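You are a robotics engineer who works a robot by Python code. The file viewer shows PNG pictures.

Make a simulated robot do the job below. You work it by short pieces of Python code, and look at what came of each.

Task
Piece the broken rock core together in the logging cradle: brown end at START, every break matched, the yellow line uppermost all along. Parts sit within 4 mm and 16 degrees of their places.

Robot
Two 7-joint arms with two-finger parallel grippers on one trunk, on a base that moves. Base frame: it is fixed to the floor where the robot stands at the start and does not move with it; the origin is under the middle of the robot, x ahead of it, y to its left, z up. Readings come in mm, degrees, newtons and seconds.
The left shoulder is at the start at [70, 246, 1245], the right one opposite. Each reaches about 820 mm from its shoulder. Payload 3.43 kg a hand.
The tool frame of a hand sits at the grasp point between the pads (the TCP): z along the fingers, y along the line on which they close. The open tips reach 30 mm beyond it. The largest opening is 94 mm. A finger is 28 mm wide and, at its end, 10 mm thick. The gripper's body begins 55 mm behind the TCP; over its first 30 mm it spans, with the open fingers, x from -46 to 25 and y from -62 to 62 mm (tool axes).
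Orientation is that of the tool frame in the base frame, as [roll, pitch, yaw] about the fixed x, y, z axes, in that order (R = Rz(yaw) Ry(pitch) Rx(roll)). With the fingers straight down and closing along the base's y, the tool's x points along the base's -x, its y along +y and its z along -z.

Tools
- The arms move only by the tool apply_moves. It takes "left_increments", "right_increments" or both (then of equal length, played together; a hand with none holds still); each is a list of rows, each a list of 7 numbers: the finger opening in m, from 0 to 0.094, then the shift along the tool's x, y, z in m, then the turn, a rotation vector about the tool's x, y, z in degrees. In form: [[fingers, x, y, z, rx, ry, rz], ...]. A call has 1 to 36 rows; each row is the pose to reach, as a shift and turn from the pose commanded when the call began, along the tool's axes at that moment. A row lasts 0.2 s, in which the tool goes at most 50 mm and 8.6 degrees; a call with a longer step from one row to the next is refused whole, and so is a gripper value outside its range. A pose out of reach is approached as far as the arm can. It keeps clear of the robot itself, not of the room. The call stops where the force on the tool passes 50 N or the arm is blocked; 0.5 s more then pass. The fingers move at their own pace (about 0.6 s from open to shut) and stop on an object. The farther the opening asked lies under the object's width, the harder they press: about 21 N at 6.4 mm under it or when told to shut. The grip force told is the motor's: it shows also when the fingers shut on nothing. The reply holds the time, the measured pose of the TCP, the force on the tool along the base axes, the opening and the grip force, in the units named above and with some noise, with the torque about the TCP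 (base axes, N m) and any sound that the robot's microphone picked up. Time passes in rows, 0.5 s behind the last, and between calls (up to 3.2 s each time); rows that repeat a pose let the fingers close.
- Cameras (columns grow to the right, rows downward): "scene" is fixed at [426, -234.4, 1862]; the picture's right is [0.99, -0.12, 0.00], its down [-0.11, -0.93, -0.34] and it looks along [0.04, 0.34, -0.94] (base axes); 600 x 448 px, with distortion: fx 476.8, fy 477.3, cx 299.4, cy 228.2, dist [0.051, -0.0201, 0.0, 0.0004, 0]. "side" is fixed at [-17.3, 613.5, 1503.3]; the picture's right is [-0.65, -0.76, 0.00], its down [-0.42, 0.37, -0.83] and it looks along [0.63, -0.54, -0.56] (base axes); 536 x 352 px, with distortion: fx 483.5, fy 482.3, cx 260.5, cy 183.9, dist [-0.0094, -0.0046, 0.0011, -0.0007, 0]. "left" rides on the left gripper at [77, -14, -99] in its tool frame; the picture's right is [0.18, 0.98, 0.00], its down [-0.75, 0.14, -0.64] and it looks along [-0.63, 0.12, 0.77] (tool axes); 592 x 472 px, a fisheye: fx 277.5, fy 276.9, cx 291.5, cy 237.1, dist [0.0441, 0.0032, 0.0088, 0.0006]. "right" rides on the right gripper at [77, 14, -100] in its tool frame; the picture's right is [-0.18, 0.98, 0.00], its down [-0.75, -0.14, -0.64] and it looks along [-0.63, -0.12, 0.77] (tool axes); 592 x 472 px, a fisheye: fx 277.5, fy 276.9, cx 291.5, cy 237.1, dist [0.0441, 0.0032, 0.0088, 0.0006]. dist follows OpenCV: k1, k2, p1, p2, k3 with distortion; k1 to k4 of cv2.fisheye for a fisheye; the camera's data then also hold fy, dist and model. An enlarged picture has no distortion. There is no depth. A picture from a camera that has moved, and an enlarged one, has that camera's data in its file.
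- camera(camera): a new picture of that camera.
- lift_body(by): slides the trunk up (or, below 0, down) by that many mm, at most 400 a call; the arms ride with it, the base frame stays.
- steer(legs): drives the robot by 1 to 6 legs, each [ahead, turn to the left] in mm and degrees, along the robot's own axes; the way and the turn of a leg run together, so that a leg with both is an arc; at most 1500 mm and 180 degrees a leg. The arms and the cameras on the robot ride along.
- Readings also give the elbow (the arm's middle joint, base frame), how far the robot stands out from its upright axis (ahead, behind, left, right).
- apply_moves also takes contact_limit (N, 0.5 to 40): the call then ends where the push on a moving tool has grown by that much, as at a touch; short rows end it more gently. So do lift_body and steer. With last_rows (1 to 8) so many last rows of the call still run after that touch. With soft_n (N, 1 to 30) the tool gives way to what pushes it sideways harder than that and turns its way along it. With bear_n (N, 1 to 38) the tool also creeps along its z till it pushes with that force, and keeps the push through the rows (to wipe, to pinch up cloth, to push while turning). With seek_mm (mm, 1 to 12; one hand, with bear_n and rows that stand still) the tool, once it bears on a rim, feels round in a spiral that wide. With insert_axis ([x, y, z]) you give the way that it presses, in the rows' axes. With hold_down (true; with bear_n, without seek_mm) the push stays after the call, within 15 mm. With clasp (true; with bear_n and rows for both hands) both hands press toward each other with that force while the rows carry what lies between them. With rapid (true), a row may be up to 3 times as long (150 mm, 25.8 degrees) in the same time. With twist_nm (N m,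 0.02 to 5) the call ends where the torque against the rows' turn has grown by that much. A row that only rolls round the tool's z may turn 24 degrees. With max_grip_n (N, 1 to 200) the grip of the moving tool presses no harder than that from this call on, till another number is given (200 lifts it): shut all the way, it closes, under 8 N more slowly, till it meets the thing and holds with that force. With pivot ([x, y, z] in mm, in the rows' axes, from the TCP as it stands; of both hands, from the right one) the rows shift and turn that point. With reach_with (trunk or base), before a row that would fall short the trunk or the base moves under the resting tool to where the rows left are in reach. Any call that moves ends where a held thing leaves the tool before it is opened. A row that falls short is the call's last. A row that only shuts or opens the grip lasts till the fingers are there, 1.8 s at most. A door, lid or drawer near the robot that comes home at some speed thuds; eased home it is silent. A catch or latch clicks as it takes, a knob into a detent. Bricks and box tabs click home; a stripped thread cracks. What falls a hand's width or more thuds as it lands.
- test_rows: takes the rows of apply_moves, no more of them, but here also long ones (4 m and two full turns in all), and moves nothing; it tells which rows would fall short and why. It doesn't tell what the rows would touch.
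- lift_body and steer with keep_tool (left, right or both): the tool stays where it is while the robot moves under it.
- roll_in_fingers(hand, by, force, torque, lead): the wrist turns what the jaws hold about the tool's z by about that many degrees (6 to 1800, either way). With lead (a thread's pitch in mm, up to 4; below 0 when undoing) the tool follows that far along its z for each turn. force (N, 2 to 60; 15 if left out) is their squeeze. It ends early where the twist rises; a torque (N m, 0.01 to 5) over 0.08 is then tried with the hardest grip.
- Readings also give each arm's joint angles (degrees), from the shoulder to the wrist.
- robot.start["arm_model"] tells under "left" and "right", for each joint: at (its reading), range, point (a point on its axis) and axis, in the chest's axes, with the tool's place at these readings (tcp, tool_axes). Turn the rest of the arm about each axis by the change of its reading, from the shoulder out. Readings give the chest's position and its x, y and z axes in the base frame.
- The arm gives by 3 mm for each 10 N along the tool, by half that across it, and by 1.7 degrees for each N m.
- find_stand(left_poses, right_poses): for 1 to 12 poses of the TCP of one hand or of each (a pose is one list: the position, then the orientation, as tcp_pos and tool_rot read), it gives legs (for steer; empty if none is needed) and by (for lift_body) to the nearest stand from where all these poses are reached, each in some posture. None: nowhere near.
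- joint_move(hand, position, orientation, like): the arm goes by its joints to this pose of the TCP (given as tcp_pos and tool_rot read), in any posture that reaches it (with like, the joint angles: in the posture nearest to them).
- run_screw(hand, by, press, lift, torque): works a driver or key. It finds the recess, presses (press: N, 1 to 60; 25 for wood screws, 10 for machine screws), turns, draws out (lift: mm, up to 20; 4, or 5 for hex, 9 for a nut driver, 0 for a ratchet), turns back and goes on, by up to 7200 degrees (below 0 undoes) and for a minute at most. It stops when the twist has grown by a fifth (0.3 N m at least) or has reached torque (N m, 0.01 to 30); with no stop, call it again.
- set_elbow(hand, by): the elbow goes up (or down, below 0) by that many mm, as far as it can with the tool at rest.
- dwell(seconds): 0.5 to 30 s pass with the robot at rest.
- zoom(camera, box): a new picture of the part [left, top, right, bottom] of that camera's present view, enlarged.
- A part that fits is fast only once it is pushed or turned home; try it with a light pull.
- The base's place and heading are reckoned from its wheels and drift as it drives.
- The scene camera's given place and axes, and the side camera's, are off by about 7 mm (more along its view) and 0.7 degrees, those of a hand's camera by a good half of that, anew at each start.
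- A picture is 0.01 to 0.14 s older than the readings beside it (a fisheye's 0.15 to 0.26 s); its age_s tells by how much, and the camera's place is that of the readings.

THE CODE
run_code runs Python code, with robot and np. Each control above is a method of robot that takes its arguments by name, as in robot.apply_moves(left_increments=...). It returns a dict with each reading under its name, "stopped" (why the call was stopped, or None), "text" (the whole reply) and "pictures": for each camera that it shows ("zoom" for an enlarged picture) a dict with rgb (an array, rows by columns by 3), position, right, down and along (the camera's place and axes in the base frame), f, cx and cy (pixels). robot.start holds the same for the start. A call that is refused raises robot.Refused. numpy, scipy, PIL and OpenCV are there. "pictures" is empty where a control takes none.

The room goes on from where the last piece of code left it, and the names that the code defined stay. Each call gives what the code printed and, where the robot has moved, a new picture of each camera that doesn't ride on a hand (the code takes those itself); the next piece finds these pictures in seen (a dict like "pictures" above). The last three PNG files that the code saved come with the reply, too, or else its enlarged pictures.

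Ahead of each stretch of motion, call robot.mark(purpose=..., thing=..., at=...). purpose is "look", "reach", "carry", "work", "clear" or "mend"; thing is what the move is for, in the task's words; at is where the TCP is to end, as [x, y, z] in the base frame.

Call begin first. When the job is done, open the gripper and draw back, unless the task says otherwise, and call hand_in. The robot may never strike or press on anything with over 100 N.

Request:
begin()

```text
The code runs in /workdir/runs/start0.
t: 0.0
left_tcp_pos: [459.6, 391.5, 1109.6]
left_tool_rot: [179.9, -0.1, -179.9]
left_contact_force: [0.4, 0.1, -1.0]
left_ft_torque: [0.01, -0.01, -0.02]
left_opening: 94.0
left_finger_force: 0.0
left_joint angles: [151.8, -5.3, -27.7, 107.5, 38.0, -59.9, -20.9]
left_elbow: [231.4, 233.5, 1487.4]
right_tcp_pos: [358.4, -21.9, 1165.5]
right_tool_rot: [179.9, 0.1, 180.0]
right_contact_force: [0.1, 0.7, 0.6]
right_ft_torque: [0.01, -0.01, 0.0]
right_opening: 94.2
right_finger_force: 0.0
right_joint angles: [143.5, 20.1, 60.9, 116.5, 112.2, 80.0, -129.0]
right_elbow: [247.1, -320.6, 1461.6]
trunk travel left (down, up): [-825.0, 15.0]
robot x, y, heading: [-1.3, 0.2, 0.0]
stands out: [512.0, 272.0, 454.0, 390.0]
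chest position: [0.8, -0.5, 1245.4]
chest axes: [[1.0, 0.0, -0.0001], [0.0, 1.0, -0.0001], [0.0001, 0.0001, 1.0]]
at 0 s; pictures: scene, side
```

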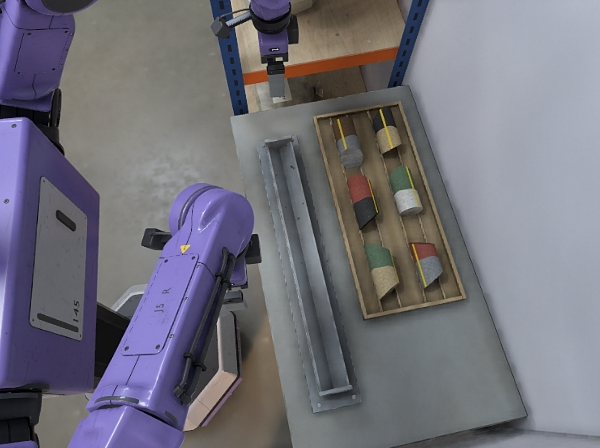

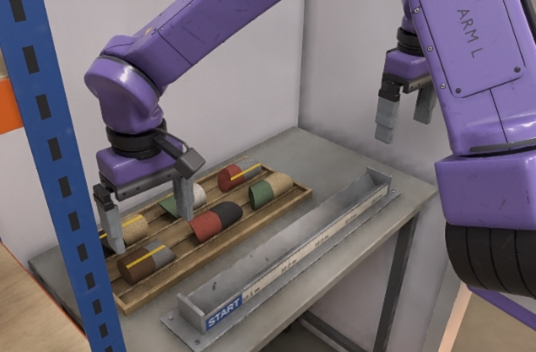

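```python
from PIL import Image
import cv2, json
print(robot.start.keys())
print(json.dumps(robot.start['arm_model'],default=lambda o:np.asarray(o).tolist()))
def save(p,name):
    Image.fromarray(np.asarray(p['rgb']).astype(np.uint8)).save(name)
Z={}
for n,(c,b) in {'a':('scene',[310,90,460,202]),'b':('scene',[320,150,470,262]),'c':('scene',[330,215,480,327])}.items():
    r=robot.zoom(camera=c,box=b); p=r['pictures']['zoom']; Z[n]=p; save(p,n+'.png')
    print({k:(v if k!='rgb' else v.shape) for k,v in p.items()})
print(r['text'])
```

```text
dict_keys(['stopped', 'text', 't', 'left_tcp_pos', 'left_tool_rot', 'left_contact_force', 'left_ft_torque', 'left_opening', 'left_finger_force', 'left_joint angles', 'left_elbow', 'right_tcp_pos', 'right_tool_rot', 'right_contact_force', 'right_ft_torque', 'right_opening', 'right_finger_force', 'right_joint angles', 'right_elbow', 'trunk travel left (down, up)', 'robot x, y, heading', 'stands out', 'chest position', 'chest axes', 'pictures', 'arm_model'])
{"left": {"at": [151.84, -5.27, -27.67, 107.47, 37.99, -59.87, -20.9], "range": [[-66.0, 170.0], [-23.0, 147.0], [-147.0, 147.0], [2.0, 144.0], [-164.0, 164.0], [-164.0, 164.0], [-172.0, 172.0]], "point": [[69.8, 177.0, 0.1], [69.8, 246.2, 0.1], [110.6, 238.2, 76.4], [229.6, 233.3, 243.0], [316.7, 285.0, 197.5], [458.4, 391.6, 55.0], [458.5, 391.6, 0.0]], "axis": [[0.0, -1.0, -0.0001], [-0.8817, 0.0, 0.4718], [-0.4698, 0.092, -0.878], [-0.371, 0.8819, 0.2909], [-0.623, -0.4687, 0.6262], [0.3086, -0.809, 0.5002], [-0.0005, -0.0001, 1.0]], "slides": [false, false, false, false, false, false, false], "tcp": [458.5, 391.6, -135.0], "tool_axes": [[-1.0, 0.0001, -0.0005], [0.0001, 1.0, 0.0001], [0.0005, 0.0001, -1.0]]}, "right": {"at": [143.47, 20.09, 60.92, 116.5, 112.16, 79.98, -128.95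], "range": [[-66.0, 170.0], [-23.0, 147.0], [-147.0, 147.0], [2.0, 144.0], [-164.0, 164.0], [-164.0, 164.0], [-172.0, 172.0]], "point": [[69.8, -177.2, 0.1], [69.8, -246.4, 0.1], [118.4, -276.2, 65.6], [248.6, -321.5, 217.1], [298.8, -224.8, 195.9], [357.9, -22.8, 109.6], [358.0, -22.8, 54.6]], "axis": [[0.0, -1.0, -0.0001], [0.8036, 0.0, -0.5952], [0.559, -0.3436, 0.7546], [-0.6029, 0.4563, 0.6544], [0.26, 0.8879, -0.3796], [-0.6718, 0.546, -0.5005], [0.0012, 0.0008, -1.0]], "slides": [false, false, false, false, false, false, false], "tcp": [358.1, -22.7, -80.4], "tool_axes": [[-1.0, 0.0018, -0.0012], [0.0018, 1.0, 0.0008], [0.0012, 0.0008, -1.0]]}}
{'position': array([ 426. , -234.4, 1862. ]), 'right': array([ 0.9926, -0.1218,  0.    ]), 'down': array([-0.1144, -0.9324, -0.3429]), 'along': array([ 0.0418,  0.3404, -0.9394]), 'f': 1910.1, 'cx': -41.0, 'cy': 550.8, 'age_s': 0.053, 'rgb': (447, 600, 3)}
{'position': array([ 426. , -234.4, 1862. ]), 'right': array([ 0.9926, -0.1218,  0.    ]), 'down': array([-0.1144, -0.9324, -0.3429]), 'along': array([ 0.0418,  0.3404, -0.9394]), 'f': 1906.0, 'cx': -80.0, 'cy': 311.9, 'age_s': 0.053, 'rgb': (447, 600, 3)}
{'position': array([ 426. , -234.4, 1862. ]), 'right': array([ 0.9926, -0.1218,  0.    ]), 'down': array([-0.1144, -0.9324, -0.3429]), 'along': array([ 0.0418,  0.3404, -0.9394]), 'f': 1908.8, 'cx': -120.1, 'cy': 52.6, 'age_s': 0.053, 'rgb': (447, 600, 3)}
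4.00 times; it has an f, cx and cy of its own
at 0 s; pictures: a.png, b.png, c.png
```

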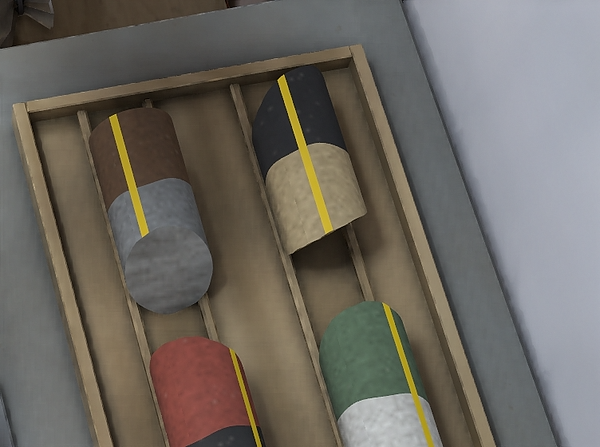

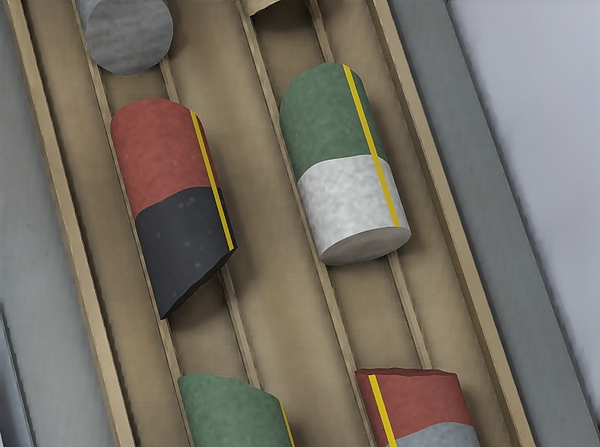

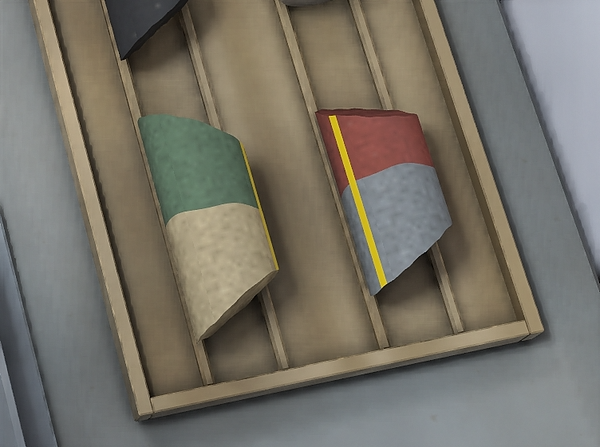

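```python
for n,(c,b) in {'d':('side',[90,200,224,288]),'e':('side',[180,150,314,238]),'f':('side',[150,264,284,352])}.items():
    r=robot.zoom(camera=c,box=b); p=r['pictures']['zoom']; Z[n]=p; save(p,n+'.png')
    print({k:(v if k!='rgb' else v.shape) for k,v in p.items()})
```

```text
{'position': array([ -17.3,  613.5, 1503.3]), 'right': array([-0.6536, -0.7568,  0.    ]), 'down': array([-0.4239,  0.3661, -0.8284]), 'along': array([ 0.6269, -0.5415, -0.5601]), 'f': 1922.4, 'cx': 679.6, 'cy': -64.2, 'age_s': 0.038, 'rgb': (351, 536, 3)}
{'position': array([ -17.3,  613.5, 1503.3]), 'right': array([-0.6536, -0.7568,  0.    ]), 'down': array([-0.4239,  0.3661, -0.8284]), 'along': array([ 0.6269, -0.5415, -0.5601]), 'f': 1922.4, 'cx': 321.5, 'cy': 135.1, 'age_s': 0.038, 'rgb': (351, 536, 3)}
{'position': array([ -17.3,  613.5, 1503.3]), 'right': array([-0.6536, -0.7568,  0.    ]), 'down': array([-0.4239,  0.3661, -0.8284]), 'along': array([ 0.6269, -0.5415, -0.5601]), 'f': 1922.4, 'cx': 440.7, 'cy': -319.4, 'age_s': 0.038, 'rgb': (351, 536, 3)}
at 0 s; pictures: d.png, e.png, f.png
```

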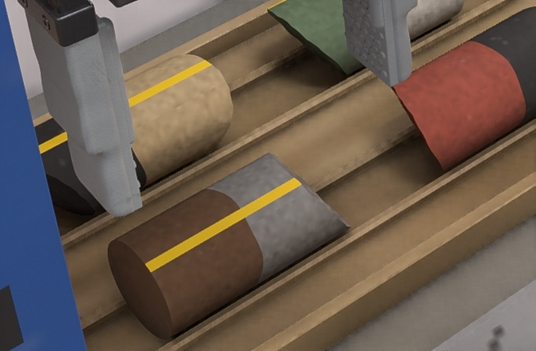

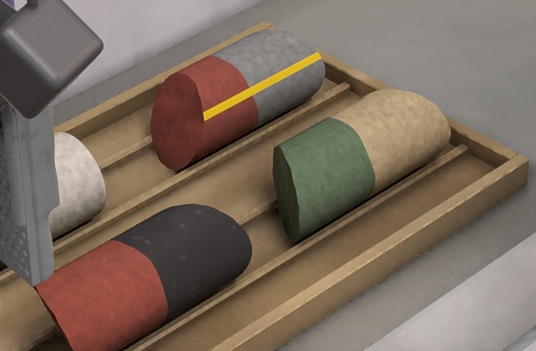

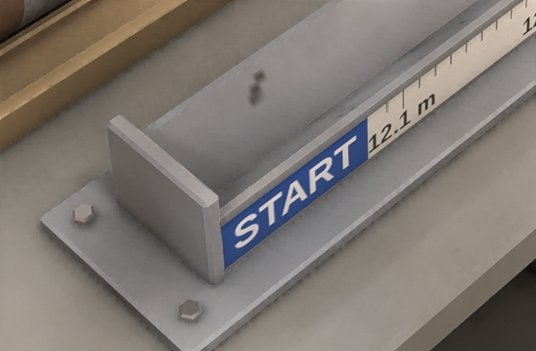

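```python
for c in ['left','right']:
    r=robot.camera(camera=c); p=r['pictures'][c]; Z[c+'0']=p; save(p,c+'.png')
    print({k:(v if k!='rgb' else v.shape) for k,v in p.items()})
for n,(c,b) in {'g':('side',[300,150,434,238])}.items():
    r=robot.zoom(camera=c,box=b); p=r['pictures']['zoom']; Z[n]=p; save(p,n+'.png')
```

```text
{'position': array([ 381.9,  377.8, 1209.3]), 'right': array([-0.1836,  0.983 ,  0.0014]), 'down': array([0.7539, 0.1399, 0.6419]), 'along': array([ 0.6308,  0.1189, -0.7668]), 'f': 277.5, 'cx': 291.5, 'cy': 237.1, 'fy': 276.9, 'dist': array([0.0441, 0.0032, 0.0088, 0.0006]), 'model': 'fisheye', 'age_s': 0.162, 'rgb': (472, 592, 3)}
{'position': array([ 281.8,   -6.1, 1264.1]), 'right': array([1.864e-01, 9.825e-01, 8.000e-04]), 'down': array([ 0.7534, -0.1435,  0.6417]), 'along': array([ 0.6305, -0.1189, -0.767 ]), 'f': 277.5, 'cx': 291.5, 'cy': 237.1, 'fy': 276.9, 'dist': array([0.0441, 0.0032, 0.0088, 0.0006]), 'model': 'fisheye', 'age_s': 0.185, 'rgb': (472, 592, 3)}
at 0 s; pictures: left.png, right.png, g.png
```

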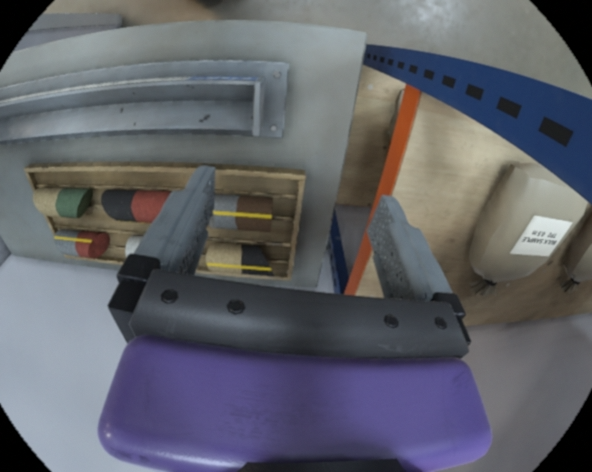

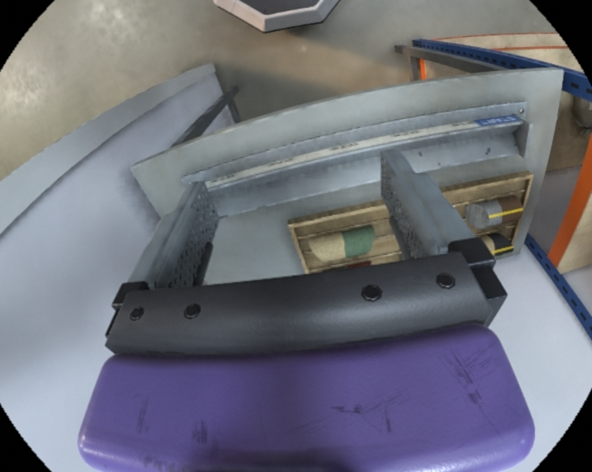

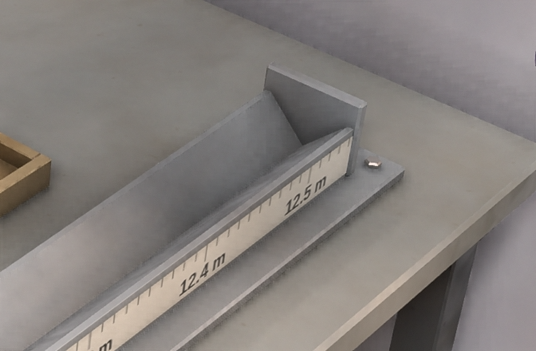

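```python
for n,(c,b) in {'h':('scene',[235,120,335,195]),'i':('scene',[285,350,385,425]),'j':('scene',[215,125,515,425])}.items():
    r=robot.zoom(camera=c,box=b); p=r['pictures']['zoom']; Z[n]=p; save(p,n+'.png')
    print({k:(v if k!='rgb' else v.shape) for k,v in p.items()})
```

```text
{'position': array([ 426. , -234.4, 1862. ]), 'right': array([ 0.9926, -0.1218,  0.    ]), 'down': array([-0.1144, -0.9324, -0.3429]), 'along': array([ 0.0418,  0.3404, -0.9394]), 'f': 2853.8, 'cx': 385.9, 'cy': 645.2, 'age_s': 0.053, 'rgb': (447, 600, 3)}
{'position': array([ 426. , -234.4, 1862. ]), 'right': array([ 0.9926, -0.1218,  0.    ]), 'down': array([-0.1144, -0.9324, -0.3429]), 'along': array([ 0.0418,  0.3404, -0.9394]), 'f': 2875.0, 'cx': 86.5, 'cy': -729.8, 'age_s': 0.053, 'rgb': (447, 600, 3)}
{'position': array([ 426. , -234.4, 1862. ]), 'right': array([ 0.9926, -0.1218,  0.    ]), 'down': array([-0.1144, -0.9324, -0.3429]), 'along': array([ 0.0418,  0.3404, -0.9394]), 'f': 715.8, 'cx': 203.0, 'cy': 154.1, 'age_s': 0.053, 'rgb': (447, 600, 3)}
at 0 s; pictures: h.png, i.png, j.png
```

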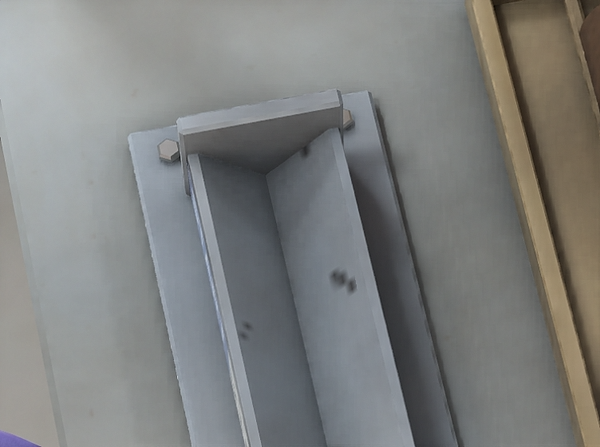

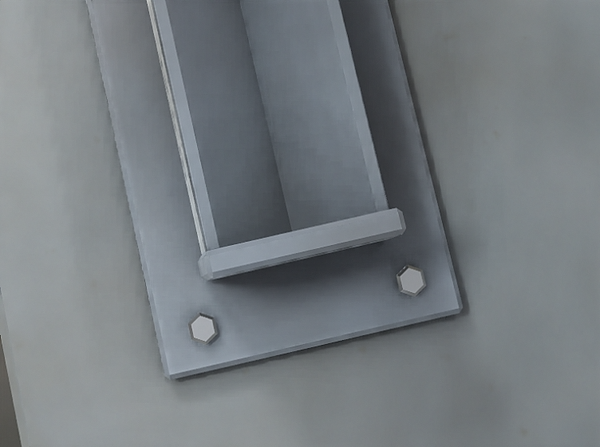

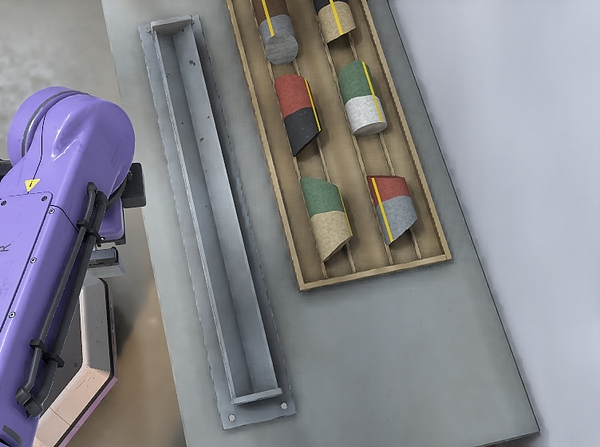

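```python
from scipy.spatial.transform import Rotation as Rot
from scipy.optimize import least_squares
np.set_printoptions(precision=2,suppress=True,linewidth=160)
def camR(p): 
    M=np.array([p['right'],p['down'],p['along']],float).T
    u,s,vt=np.linalg.svd(M); return u@vt
def proj(p,X):
    X=np.atleast_2d(X).astype(float); c=(X-np.asarray(p['position']))@camR(p)
    if p.get('model')=='fisheye':
        r=np.hypot(c[:,0],c[:,1]); th=np.arctan2(r,c[:,2]); k=p['dist']
        td=th*(1+k[0]*th**2+k[1]*th**4+k[2]*th**6+k[3]*th**8); s=td/np.maximum(r,1e-9)
        return np.c_[p['f']*c[:,0]*s+p['cx'],p['fy']*c[:,1]*s+p['cy']]
    x=c[:,0]/c[:,2]; y=c[:,1]/c[:,2]
    if 'dist' in p:
        k1,k2,p1,p2,k3=p['dist']; r2=x*x+y*y; d=1+k1*r2+k2*r2**2+k3*r2**3
        x,y=x*d+2*p1*x*y+p2*(r2+2*x*x), y*d+p1*(r2+2*y*y)+2*p2*x*y
    return np.c_[p['f']*x+p['cx'],p.get('fy',p['f'])*y+p['cy']]
def ray(p,uv):
    uv=np.atleast_2d(uv).astype(float)
    x=(uv[:,0]-p['cx'])/p['f']; y=(uv[:,1]-p['cy'])/p.get('fy',p['f'])
    if p.get('model')=='fisheye':
        td=np.hypot(x,y); th=td.copy(); k=p['dist']
        for _ in range(20):
            f=th*(1+k[0]*th**2+k[1]*th**4+k[2]*th**6+k[3]*th**8)-td
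            th-=f/(1+3*k[0]*th**2+5*k[1]*th**4+7*k[2]*th**6+9*k[3]*th**8)
        s=np.sin(th)/np.maximum(td,1e-9); d=np.c_[x*s,y*s,np.cos(th)]
    else:
        if 'dist' in p:
            K=np.array([[p['f'],0,p['cx']],[0,p['fy'],p['cy']],[0,0,1]])
            q=cv2.undistortPoints(uv.reshape(-1,1,2),K,np.array(p['dist'])).reshape(-1,2); x,y=q.T
        d=np.c_[x,y,np.ones_like(x)]; d/=np.linalg.norm(d,axis=1)[:,None]
    return d@camR(p).T
def tri(obs):
    A=np.zeros((3,3)); b=np.zeros(3)
    for p,uv in obs:
        d=ray(p,uv)[0]; M=np.eye(3)-np.outer(d,d); A+=M; b+=M@p['position']
    X=np.linalg.solve(A,b)
    return X,[round(float(np.linalg.norm(np.cross(ray(p,uv)[0],X-p['position']))),1) for p,uv in obs]
def onz(p,uv,z):
    d=ray(p,uv); o=np.asarray(p['position']); return o+d*((z-o[2])/d[:,2])[:,None]
print(tri([(Z['h'],(168,150)),(Z['f'],(189,309))]))
print(tri([(Z['h'],(346,118)),(Z['f'],(82,212))]))
print(tri([(Z['i'],(203,328)),(Z['g'],(373,162))]))
print(tri([(Z['a'],(113,115)),(Z['d'],(149,267))]))
print(tri([(Z['a'],(144,235)),(Z['d'],(299,182))]))
print(tri([(Z['c'],(333,116)),(Z['e'],(204,115))]))
print(tri([(Z['c'],(383,285)),(Z['e'],(320,56))]))
def crop(p,box,s,name,pts=None,step=None):
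    im=Image.fromarray(np.asarray(p['rgb']).astype(np.uint8)).crop(box).resize(((box[2]-box[0])*s,(box[3]-box[1])*s),Image.BICUBIC)
    a=np.array(im)
    if step:
        for x in range((box[0]//step+1)*step,box[2],step):
            X=int((x-box[0]+.5)*s); cv2.line(a,(X,0),(X,8),(0,255,255),1); cv2.putText(a,str(x),(X-12,20),0,.4,(0,255,255),1)
        for y in range((box[1]//step+1)*step,box[3],step):
            Y=int((y-box[1]+.5)*s); cv2.line(a,(0,Y),(8,Y),(0,255,255),1); cv2.putText(a,str(y),(10,Y+4),0,.4,(0,255,255),1)
    if pts is not None:
        for u,v in pts:
            if np.isfinite(u) and abs(u)<5000 and abs(v)<5000: cv2.circle(a,(int(round((u-box[0]+.5)*s-.5)),int(round((v-box[1]+.5)*s-.5))),1,(255,0,255),-1)
    if name: Image.fromarray(a).save(name)
    return a
for n,(c,b) in {'l1':('left',[170,40,330,168]),'l2':('left',[180,160,330,285]),'l3':('left',[15,150,175,278])}.items():
    r=robot.zoom(camera=c,box=b); p=r['pictures']['zoom']; Z[n]=p; save(p,n+'.png')
    print({k:(v if k!='rgb' else v.shape) for k,v in p.items()})
```

```text
(array([418.19, 357.77, 857.24]), [11.0, 11.0])
(array([490.  , 363.99, 856.42]), [10.2, 10.2])
(array([ 473.19, -236.25,  854.97]), [10.9, 10.9])
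(array([598.21, 379.37, 903.  ]), [10.0, 10.0])
(array([604.44, 298.84, 902.1 ]), [10.2, 10.2])
(array([713.64,  58.59, 892.71]), [10.4, 10.4])
(array([721.05, -35.36, 891.37]), [10.2, 10.2])
{'position': array([ 381.9,  377.8, 1209.3]), 'right': array([-0.18,  0.98,  0.  ]), 'down': array([0.75, 0.14, 0.64]), 'along': array([ 0.63,  0.12, -0.77]), 'f': 829.7, 'cx': 455.8, 'cy': 772.3, 'age_s': 0.162, 'rgb': (592, 592, 3)}
{'position': array([ 381.9,  377.8, 1209.3]), 'right': array([-0.18,  0.98,  0.  ]), 'down': array([0.75, 0.14, 0.64]), 'along': array([ 0.63,  0.12, -0.77]), 'f': 1031.2, 'cx': 444.9, 'cy': 355.7, 'age_s': 0.162, 'rgb': (592, 592, 3)}
{'position': array([ 381.9,  377.8, 1209.3]), 'right': array([-0.18,  0.98,  0.  ]), 'down': array([0.75, 0.14, 0.64]), 'along': array([ 0.63,  0.12, -0.77]), 'f': 586.1, 'cx': 851.5, 'cy': 369.0, 'age_s': 0.162, 'rgb': (592, 592, 3)}
at 0 s; pictures: l1.png, l2.png, l3.png
```

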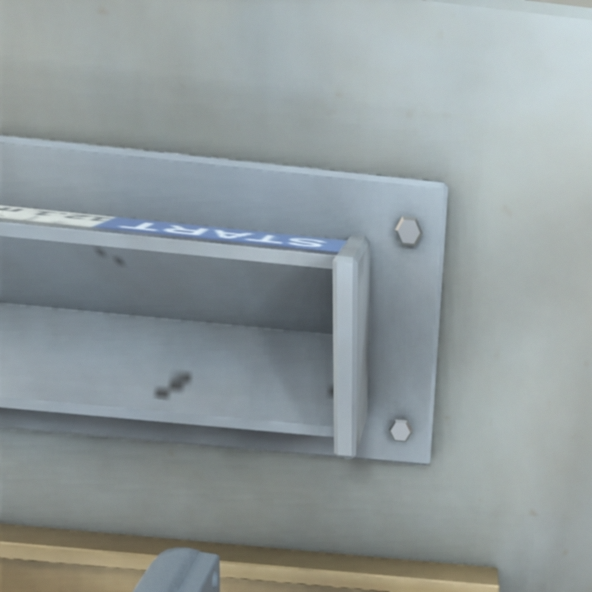

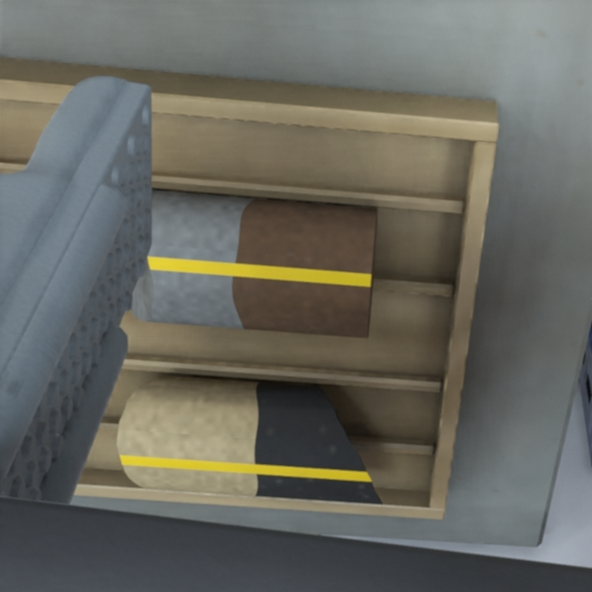

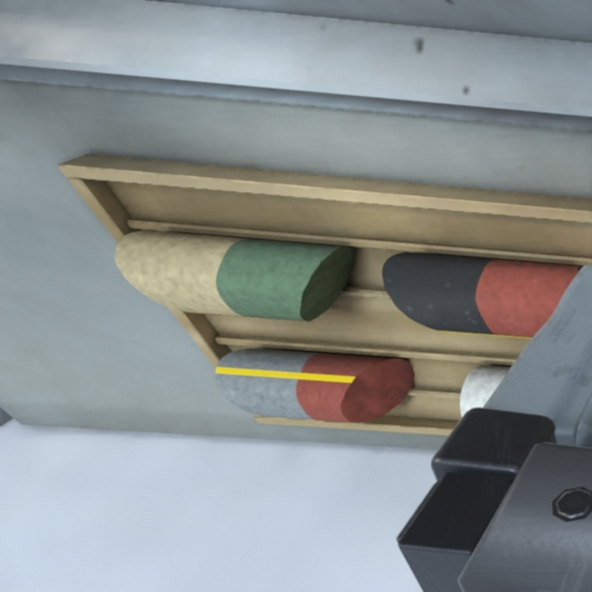

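```python
for n,(c,b) in {'r1':('right',[440,90,550,200]),'r2':('right',[160,140,270,250]),'r3':('right',[280,180,390,290])}.items():
    r=robot.zoom(camera=c,box=b); p=r['pictures']['zoom']; Z[n]=p; save(p,n+'.png')
    print({k:(v if k!='rgb' else v.shape) for k,v in p.items()})
```

```text
{'position': array([ 281.8,   -6.1, 1264.1]), 'right': array([0.19, 0.98, 0.  ]), 'down': array([ 0.75, -0.14,  0.64]), 'along': array([ 0.63, -0.12, -0.77]), 'f': 735.7, 'cx': -432.1, 'cy': 641.8, 'age_s': 0.185, 'rgb': (592, 592, 3)}
{'position': array([ 281.8,   -6.1, 1264.1]), 'right': array([0.19, 0.98, 0.  ]), 'down': array([ 0.75, -0.14,  0.64]), 'along': array([ 0.63, -0.12, -0.77]), 'f': 1317.1, 'cx': 694.2, 'cy': 519.7, 'age_s': 0.185, 'rgb': (592, 592, 3)}
{'position': array([ 281.8,   -6.1, 1264.1]), 'right': array([0.19, 0.98, 0.  ]), 'down': array([ 0.75, -0.14,  0.64]), 'along': array([ 0.63, -0.12, -0.77]), 'f': 1418.7, 'cx': 61.0, 'cy': 307.2, 'age_s': 0.185, 'rgb': (592, 592, 3)}
at 0 s; pictures: r1.png, r2.png, r3.png
```

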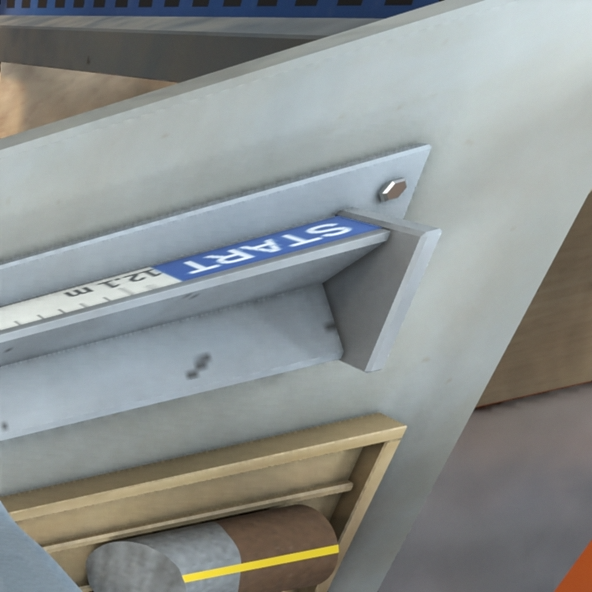

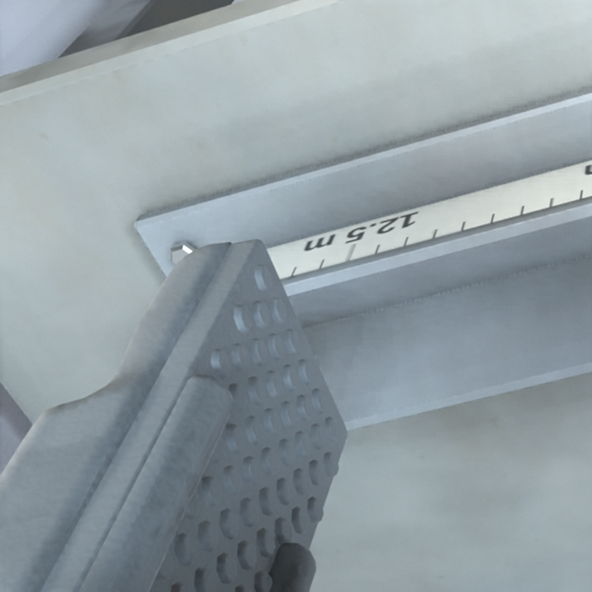

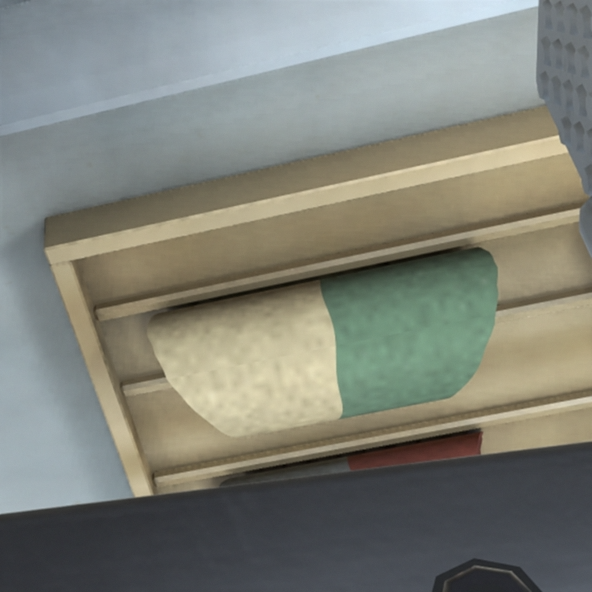

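```python
for n,(c,b) in {'r4':('right',[450,160,550,260]),'k':('side',[90,250,200,322]),'m':('side',[140,160,240,226])}.items():
    r=robot.zoom(camera=c,box=b); p=r['pictures']['zoom']; Z[n]=p; save(p,n+'.png')
    print({k:(v if k!='rgb' else v.shape) for k,v in p.items()})
```

```text
{'position': array([ 281.8,   -6.1, 1264.1]), 'right': array([0.19, 0.98, 0.  ]), 'down': array([ 0.75, -0.14,  0.64]), 'along': array([ 0.63, -0.12, -0.77]), 'f': 910.7, 'cx': -575.9, 'cy': 419.9, 'age_s': 0.185, 'rgb': (592, 592, 3)}
{'position': array([ -17.3,  613.5, 1503.3]), 'right': array([-0.65, -0.76,  0.  ]), 'down': array([-0.42,  0.37, -0.83]), 'along': array([ 0.63, -0.54, -0.56]), 'f': 2348.9, 'cx': 829.1, 'cy': -321.8, 'age_s': 0.038, 'rgb': (351, 536, 3)}
{'position': array([ -17.3,  613.5, 1503.3]), 'right': array([-0.65, -0.76,  0.  ]), 'down': array([-0.42,  0.37, -0.83]), 'along': array([ 0.63, -0.54, -0.56]), 'f': 2562.4, 'cx': 641.6, 'cy': 127.0, 'age_s': 0.038, 'rgb': (351, 536, 3)}
at 0 s; pictures: r4.png, k.png, m.png
```

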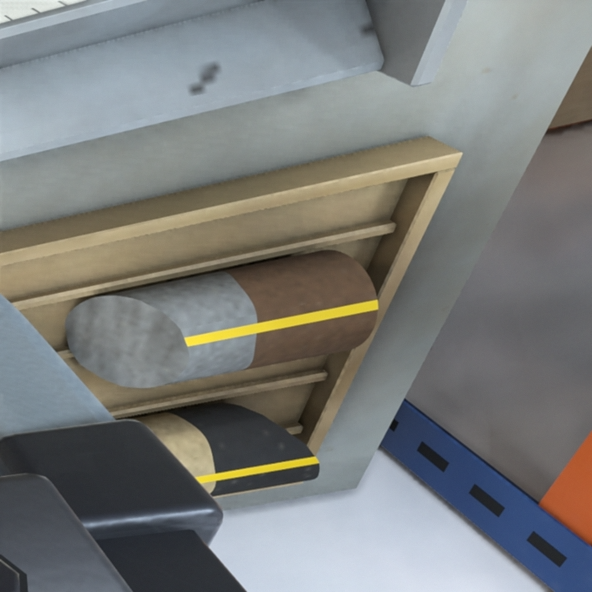

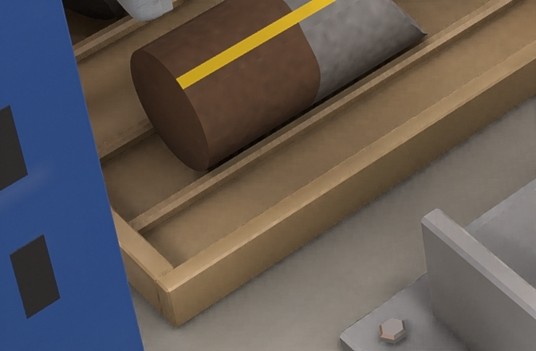

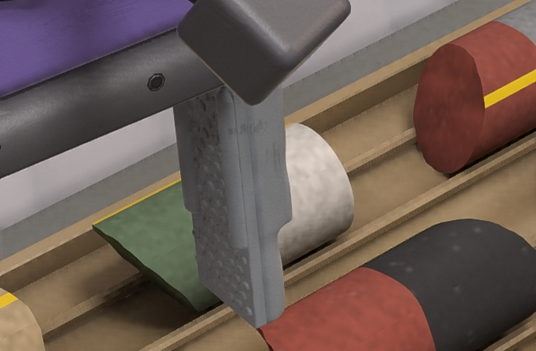

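```python
camof={}
for k in Z:
    camof[k]='scene' if k in 'abchij' else 'side' if k in list('defgkm') else 'left' if k[0]=='l' else 'right'
OBS={
'B1':{'h':(168,150),'f':(189,309),'l1':(408,231),'r1':(394,189)},
'B2':{'f':(82,212),'k':(392,328),'l1':(400,431)},
'B3':{'i':(203,328),'g':(373,162),'r2':(181,252)},
'Y1a':{'a':(113,115),'d':(149,267),'k':(181,84),'l2':(371,280),'r1':(338,549),'r4':(378,305)},
'Y1b':{'a':(144,235),'d':(299,182),'r1':(184,579),'r4':(187,342)},
'Y2a':{'c':(333,116),'e':(204,115),'l3':(354,380)},
'Y2b':{'c':(383,285),'e':(320,56),'l3':(216,370)},
'Y4a':{'a':(281,77),'l2':(369,477),'r4':(317,461)},
'Y4b':{'a':(329,232),'d':(209,63),'l2':(120,460)},
'T1':{'a':(13,104),'k':(167,290),'l2':(498,123),'r1':(406,427),'r4':(461,154)},
'T2':{'c':(138,416),'e':(528,159),'l3':(58,166),'r3':(45,249)},
'T3':{'a':(362,45),'l2':(444,518)},
'T4':{'c':(544,331),'e':(267,22)},
'S1':{'h':(338,277),'f':(255,92),'l1':(180,381),'r1':(203,361)},
'S2':{'h':(350,286),'f':(260,76),'l1':(162,392),'r1':(193,374)},
'V0':{'h':(266,174),'r1':(323,283)},
}
CAMS=['scene','side','left','right']
def corr(p,d):
    R=camR(p); R2=R@Rot.from_rotvec(np.radians(d[3:6])).as_matrix()
    q=dict(p); q['position']=np.asarray(p['position'])+R@d[:3]; q['right'],q['down'],q['along']=R2.T; return q
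LEVEL=[('B1','B2'),('B1','B3'),('T1','T2'),('T1','T3'),('T1','T4'),('Y1a','Y1b'),('Y2a','Y2b'),('Y4a','Y4b')]
def BA(verbose=True):
    global CAL,PT
    names=list(OBS); X0=np.array([tri([(Z[k],uv) for k,uv in OBS[n].items()])[0] for n in names])
    def res(x,rep=False):
        D=x[:24].reshape(4,6); X=x[24:].reshape(-1,3); out=[]
        C={k:corr(Z[k],D[CAMS.index(camof[k])]) for k in set(k for n in names for k in OBS[n])}
        for n,P in zip(names,X):
            rr={k:(proj(C[k],P)[0]-uv) for k,uv in OBS[n].items()}
            if rep: print(n,P,{k:np.round(v,1).tolist() for k,v in rr.items()})
            for v in rr.values(): out+=list(v/1.2)
        for i in range(4):
            s=1 if i<2 else .55
            out+=list(D[i]/(np.array([4,4,7,.45,.45,.45])*s))
        for a,b in LEVEL: out.append((X[names.index(a),2]-X[names.index(b),2])/.5)
        return np.array(out)
    s=least_squares(res,np.r_[np.zeros(24),X0.ravel()],loss='soft_l1')
    res(s.x,verbose); CAL=dict(zip(CAMS,s.x[:24].reshape(4,6))); PT=dict(zip(names,s.x[24:].reshape(-1,3))); print(CAL)
    cov=np.linalg.inv(s.jac.T@s.jac); print(np.sqrt(np.diag(cov))[24:33])
BA()
def C(k): return corr(Z[k],CAL[camof[k]])
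```

```text
B1 [421.98 367.1  854.42] {'h': [0.0, 0.1], 'f': [0.2, 0.1], 'l1': [0.7, -0.2], 'r1': [-0.4, 0.3]}
B2 [492.68 373.33 854.41] {'f': [0.6, 0.2], 'k': [-0.4, -0.2], 'l1': [0.1, -0.0]}
B3 [ 475.05 -224.81  854.25] {'i': [-0.7, 0.1], 'g': [0.1, -0.2], 'r2': [0.2, 0.7]}
Y1a [602.7  388.66 900.25] {'a': [-0.4, 0.4], 'd': [-0.2, 0.4], 'k': [-0.5, -0.6], 'l2': [-0.2, -0.5], 'r1': [0.3, 0.1], 'r4': [-0.3, 0.1]}
Y1b [608.73 307.72 900.22] {'a': [0.4, -0.2], 'd': [-0.0, -0.6], 'r1': [0.1, -0.5], 'r4': [-0.1, -0.5]}
Y2a [716.79  67.98 890.58] {'c': [0.2, -0.1], 'e': [-0.0, 1.4], 'l3': [-0.6, 0.5]}
Y2b [723.41 -25.79 890.54] {'c': [0.0, -0.1], 'e': [0.2, -0.2], 'l3': [0.1, -0.1]}
Y4a [704.73 401.41 903.03] {'a': [0.0, 0.1], 'l2': [0.2, -0.4], 'r4': [-0.0, 0.5]}
Y4b [713.16 295.68 903.  ] {'a': [0.3, -0.1], 'd': [0.9, -0.9], 'l2': [1.0, -0.3]}
T1 [550.65 427.37 863.35] {'a': [0.4, 0.3], 'k': [0.7, 0.7], 'l2': [-0.0, 1.1], 'r1': [-0.1, -0.1], 'r4': [0.5, -0.1]}
T2 [591.59 -72.04 863.46] {'c': [2.0, -2.1], 'e': [0.2, 0.2], 'l3': [-0.0, -0.2], 'r3': [-0.7, -0.6]}
T3 [770.28 445.53 863.22] {'a': [-0.3, -0.7], 'l2': [-0.5, 0.2]}
T4 [810.7  -54.92 863.36] {'c': [-0.4, 0.4], 'e': [-0.7, -0.2]}
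S1 [481.52 289.31 878.29] {'h': [-0.1, 0.8], 'f': [-0.3, 0.6], 'l1': [-0.4, 0.2], 'r1': [0.9, 0.4]}
S2 [485.55 283.47 881.58] {'h': [0.1, 0.1], 'f': [-0.4, -0.2], 'l1': [-0.2, -0.0], 'r1': [0.0, -0.5]}
V0 [459.53 348.92 859.33] {'h': [-0.2, -0.3], 'r1': [-0.3, 0.1]}
{'scene': array([ 0.59, -3.07,  9.51,  0.68,  0.5 , -0.15]), 'side': array([ 0.62,  3.02, -6.3 , -0.22, -0.  , -0.16]), 'left': array([ 0.4 , -0.79, -5.44,  0.17, -0.49,  0.28]), 'right': array([-1.2 ,  2.66,  5.26, -0.46, -0.03, -0.06])}
[3.78 2.2  5.79 4.14 2.31 5.81 4.29 4.29 5.8 ]
at 0 s; pictures: none, as the robot has not moved
```

```python
cent={'P1':(348,142),'P4':(387,131),'P3':(363,202),'P6':(406,191),'P5':(382,271),'P2':(426,265)}
for n,(u,v) in cent.items():
    r=robot.zoom(camera='scene',box=[u-50,v-37,u+50,v+38]); Z['s'+n]=r['pictures']['zoom']; camof['s'+n]='scene'
for i,(a,b) in enumerate([('P1','P4'),('P3','P6'),('P5','P2')]):
    Image.fromarray(np.hstack([crop(Z['s'+n],(160,40,440,410),2,None,step=20) for n in (a,b)])).save(f'p{i}.png')
```

```text
at 0 s; pictures: p0.png, p1.png, p2.png
```

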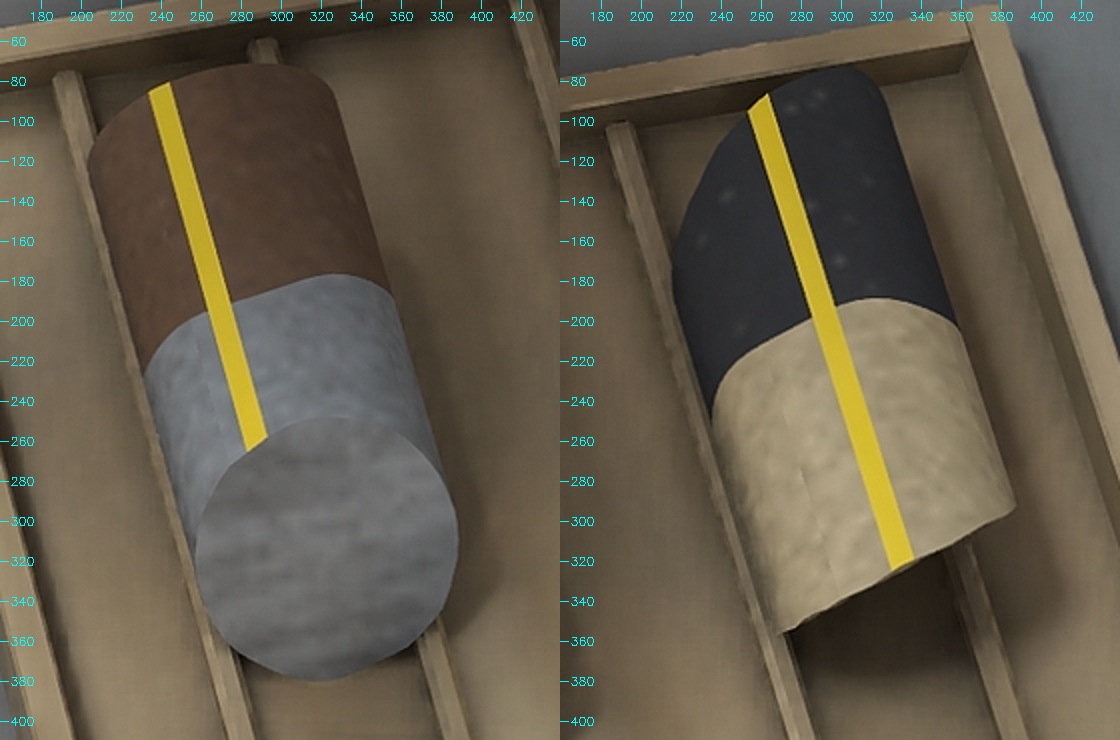

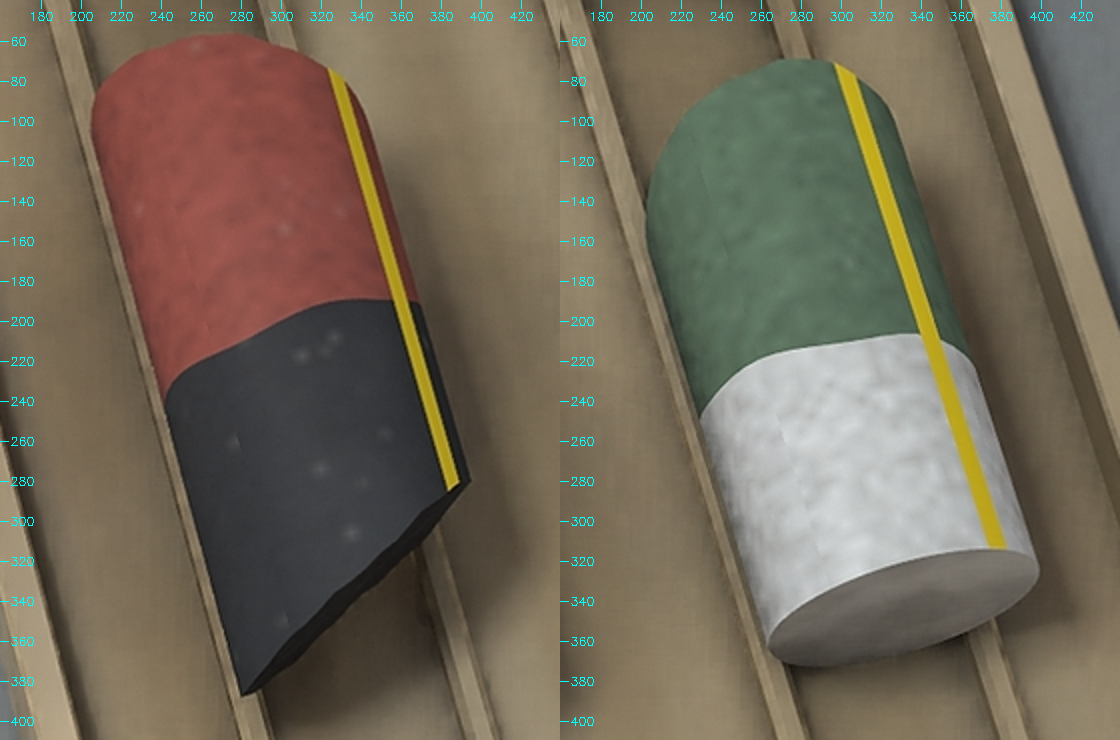

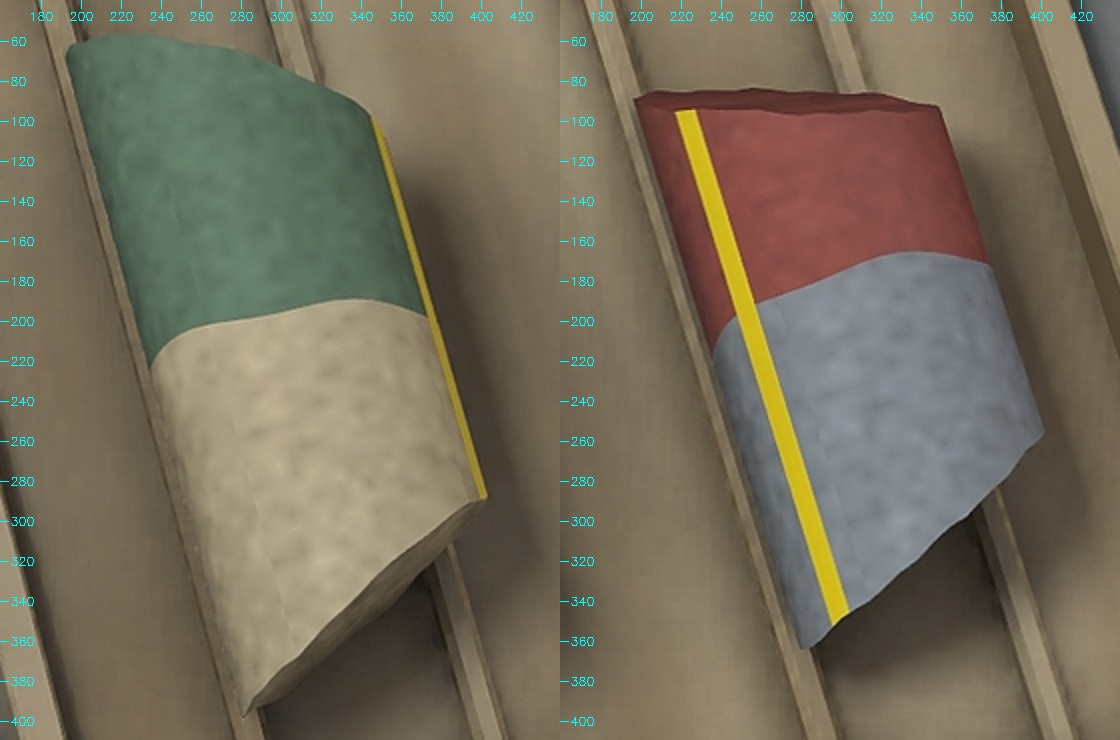

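```python
def pan(pts,right): return [(160+(x-560*right+.5)/2-.5,40+(y+.5)/2-.5) for x,y in pts]
E={}
def add(P,k,kind,pts): E.setdefault(P,[]).append((k,kind,np.array(pts,float)))
raw={'P1':(0,[(90,175),(143,372),(190,540),(337,110),(393,297),(440,465)],[(159,88),(257,444)],[(100,135),(125,106),(200,70),(250,64),(300,70),(328,88)],[(215,482),(196,550),(215,625),(260,667),(322,681),(400,660),(445,605),(459,540),(435,465),(390,428),(335,417)]),
'P4':(1,[(675,300),(712,425),(770,612),(888,115),(962,335),(1012,495)],[(758,102),(903,564)],[(673,255),(695,190),(725,138),(800,74),(840,67),(870,80)],[(782,632),(840,598),(950,540),(1014,508)]),
'P3':(0,[(93,145),(166,405),(238,680),(372,135),(420,303),(469,475)],[(334,70),(453,487)],[(96,97),(130,58),(200,33),(270,40),(355,95)],[(243,692),(300,627),(370,558),(420,515),(290,662),(350,607),(410,552),(455,503)]),
'P6':(1,[(648,250),(702,420),(762,625),(897,135),(976,372),(1035,555)],[(843,64),(997,548)],[(648,200),(670,140),(715,92),(780,60),(875,93)],[(768,642),(800,603),(870,567),(950,550),(1030,557),(1037,582),(990,622),(900,657),(820,667)]),
'P5':(0,[(68,65),(150,368),(238,695),(382,130),(436,320),(487,492)],[(375,119),(483,497)],[(80,42),(140,35),(230,48),(300,76),(350,99)],[(246,712),(310,640),(380,568),(440,522),(475,499),(300,680),(370,620),(440,557),(478,510)]),
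'P2':(1,[(637,105),(714,360),(798,640),(942,112),(992,267),(1043,428)],[(685,111),(841,617)],[(640,103),(740,110),(820,114),(900,109),(938,107),(660,92),(750,88),(870,93)],[(806,649),(880,585),(960,522),(1010,470),(1043,434)])}
for P,(rt,sil,yl,ra,rb) in raw.items():
    add(P,'s'+P,'sil',pan(sil,rt)); add(P,'s'+P,'A',pan(ra,rt)); add(P,'s'+P,'B',pan(rb,rt))
    y=pan(yl,rt); add(P,'s'+P,'yA',y[:1]); add(P,'s'+P,'yB',y[1:])
add('P1','d','A',[(108,245),(115,285),(140,320),(166,339),(168,310),(125,245)]); add('P1','d','B',[(270,153),(325,207),(348,228)]); add('P1','d','sil',[(160,213),(240,168),(260,284),(200,319)])
add('P1','r4','B',[(67,330),(85,302),(120,296),(160,310),(178,377),(140,387),(95,375)])
add('P1','l2','sil',[(250,198),(370,207),(244,328),(365,337)])
add('P2','e','A',[(178,70),(158,90),(151,130),(160,160),(175,169),(195,152),(195,82)]); add('P2','e','B',[(290,31),(312,44),(325,70)]); add('P2','e','sil',[(220,50),(258,123)])
add('P2','l3','A',[(341,408),(380,361),(402,358),(414,375),(400,405),(360,422)])
add('P5','e','A',[(279,145),(273,170),(278,210),(292,242),(298,210),(291,170)]); add('P5','e','B',[(410,90),(435,102),(449,130)]); add('P5','e','sil',[(330,117),(373,193)])
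add('P5','l3','A',[(345,245),(320,265),(303,300),(305,320),(335,300),(353,265)])
add('P5','r3','A',[(490,252),(497,290),(488,350),(460,393)]); add('P5','r3','B',[(148,322),(165,372),(200,412),(230,435)]); add('P5','r3','sil',[(320,281),(342,416)])
add('P3','d','A',[(393,88),(415,123),(445,171)]); add('P3','d','sil',[(470,41),(522,120)]); add('P3','e','B',[(200,205),(235,218),(251,245)]); add('P3','l3','B',[(383,275),(395,305),(425,327)])
add('P4','l2','A',[(320,386),(345,430),(381,501)]); add('P4','l2','B',[(118,440),(125,405),(130,478)]); add('P4','d','B',[(195,55),(225,80),(232,110)])
add('P6','m','A',[(93,227),(130,262),(165,288),(195,311)]); add('P6','m','B',[(305,125),(335,155),(352,200)])
for n in ['1','2','4']:
    for e in 'ab':
        for k,uv in OBS['Y'+n+e].items(): add('P'+n,k,'y'+e.upper(),[uv])
UP=np.array([0,0,1.])
# piece: centre xyz, yaw(deg; axis a points to the +y end A), half length, roll (yellow toward +x side), slopes A(e,up), B(e,up)
def frame(q):
    t=np.radians(q[3]); a=np.array([-np.sin(t),np.cos(t),0]); e=np.array([np.cos(t),np.sin(t),0]); return a,e
def rim(q,R,end,phi):
    a,e=frame(q); x=R*np.sin(phi); z=R*np.cos(phi)
    s=(q[4]+q[6]*x+q[7]*z) if end=='A' else (-q[4]+q[8]*x+q[9]*z)
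    return q[:3]+np.outer(s,a)+np.outer(x,e)+np.outer(z,UP)
PH=np.linspace(0,2*np.pi,181)
def polyd(poly,pts):
    a=poly[:-1][None]; b=poly[1:][None]; p=pts[:,None]; ab=b-a
    t=np.clip(((p-a)*ab).sum(-1)/np.maximum((ab*ab).sum(-1),1e-12),0,1); v=p-a-t[...,None]*ab
    d=np.linalg.norm(v,axis=-1); i=d.argmin(1); j=np.arange(len(pts))
    return d[j,i]*np.sign(ab[0,i,0]*v[j,i,1]-ab[0,i,1]*v[j,i,0])
def pres(q,R,obs,CC):
    out=[]; a,e=frame(q)
    for k,kind,pts in obs:
        p=CC[k]; mm=((q[:3]-p['position'])@p['along'])/p['f']
        if kind=='sil':
            n=np.cross(ray(p,pts),a); n/=np.linalg.norm(n,axis=1)[:,None]; out+=list((np.abs(n@(q[:3]-p['position']))-R)/.4)
        elif kind in 'AB': out+=list(polyd(proj(p,rim(q,R,kind,PH)),pts)*mm/.7)
        else: out+=list((proj(p,rim(q,R,kind[1],np.radians([q[5]])))-pts).ravel()*mm/.5)
    return out
Q={'P1':[612,342,877,4.7,47,-15,0,0,0,.6],'P4':[711,350,877,4.7,47,-5,.4,.4,.3,-.5],'P3':[624,180,877,4.7,47,45,0,.5,.6,-.3],'P6':[724,200,877,4.7,47,30,.3,.5,0,0],'P5':[637,20,877,4.7,47,70,-.6,0,.6,0],'P2':[739,25,877,4.7,47,-55,-.4,-.3,.4,-.3]}
PN=list(Q)
def fitpieces():
    global Q,RAD
    CC={k:C(k) for k in Z}
    def res(x):
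        out=[]
        for i,P in enumerate(PN):
            q=x[3+10*i:13+10*i]; out+=pres(q,x[0],E[P],CC); out+=[(q[2]-x[1])/.3,(q[3]-x[2])/.3]
        return np.array(out)
    s=least_squares(res,np.r_[25,877,4.7,np.ravel([Q[P] for P in PN])],loss='soft_l1')
    RAD=s.x[0]; print(s.x[:3],np.sqrt(np.mean(s.fun**2)))
    for i,P in enumerate(PN): Q[P]=s.x[3+10*i:13+10*i]; print(P,Q[P],np.abs(pres(Q[P],RAD,E[P],CC)).max())
fitpieces()
```

```text
[ 25.44 878.22   4.68] 0.7357115215033673
P1 [619.34 342.75 878.05   4.65  47.74 -30.4    0.01  -0.02  -0.11   0.57] 2.2155975349379187
P4 [715.37 350.31 878.33   4.7   42.47 -14.91   0.41   0.49   0.33  -0.39] 1.111487097579791
P3 [632.33 182.77 878.28   4.73  47.12  44.47  -0.31   0.37   0.61  -0.11] 2.2850339318239055
P6 [728.44 190.36 878.22   4.73  43.88  29.73   0.01   0.6   -0.03   0.02] 0.756229155405538
P5 [645.56  22.53 878.13   4.72  47.52  60.36  -0.57  -0.     0.53   0.06] 2.4066008951405937
P2 [741.75  29.59 878.28   4.51  42.2  -61.18  -0.18  -0.45   0.53  -0.  ] 3.76088223412558
at 0 s; pictures: none, as the robot has not moved
```

```python
ca=PT['B1']-PT['B3']; ca[2]=0; ca/=np.linalg.norm(ca); ce=np.cross(ca,UP); print(ca,ce,np.degrees(np.arctan2(-ca[0],ca[1])))
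c0=(PT['B1']+PT['B2'])/2; c0[2]=0
def xsec(obs,o,e):
    A=[];b=[]
    for k,uv in obs:
        p=C(k); d=ray(p,uv)[0]; d2=np.array([d@e,d[2]]); d2/=np.linalg.norm(d2); n=np.array([-d2[1],d2[0]])
        A.append(n); b.append(n@np.array([(p['position']-o)@e,p['position'][2]]))
    A=np.array(A);b=np.array(b); x=np.linalg.lstsq(A,b,rcond=None)[0]; return x,A@x-b
a1=crop(Z['h'],(160,70,380,250),4,None,step=20); a2=crop(Z['i'],(190,150,410,330),4,None,step=20)
Image.fromarray(np.vstack([a1,a2])).save('p0.png')
crop(Z['f'],(90,80,330,300),4,'p1.png',step=20)
a1=crop(Z['r1'],(280,190,450,390),4,None,step=20); a2=crop(Z['l1'],(260,220,390,470),4,None,step=20)
Image.fromarray(np.hstack([np.pad(a1,((0,200),(0,0),(0,0))),a2])).save('p2.png')
```

```text
[-0.09  1.    0.  ] [ 1.    0.09 -0.  ] 5.123027608022781
at 0 s; pictures: p0.png, p1.png, p2.png
```

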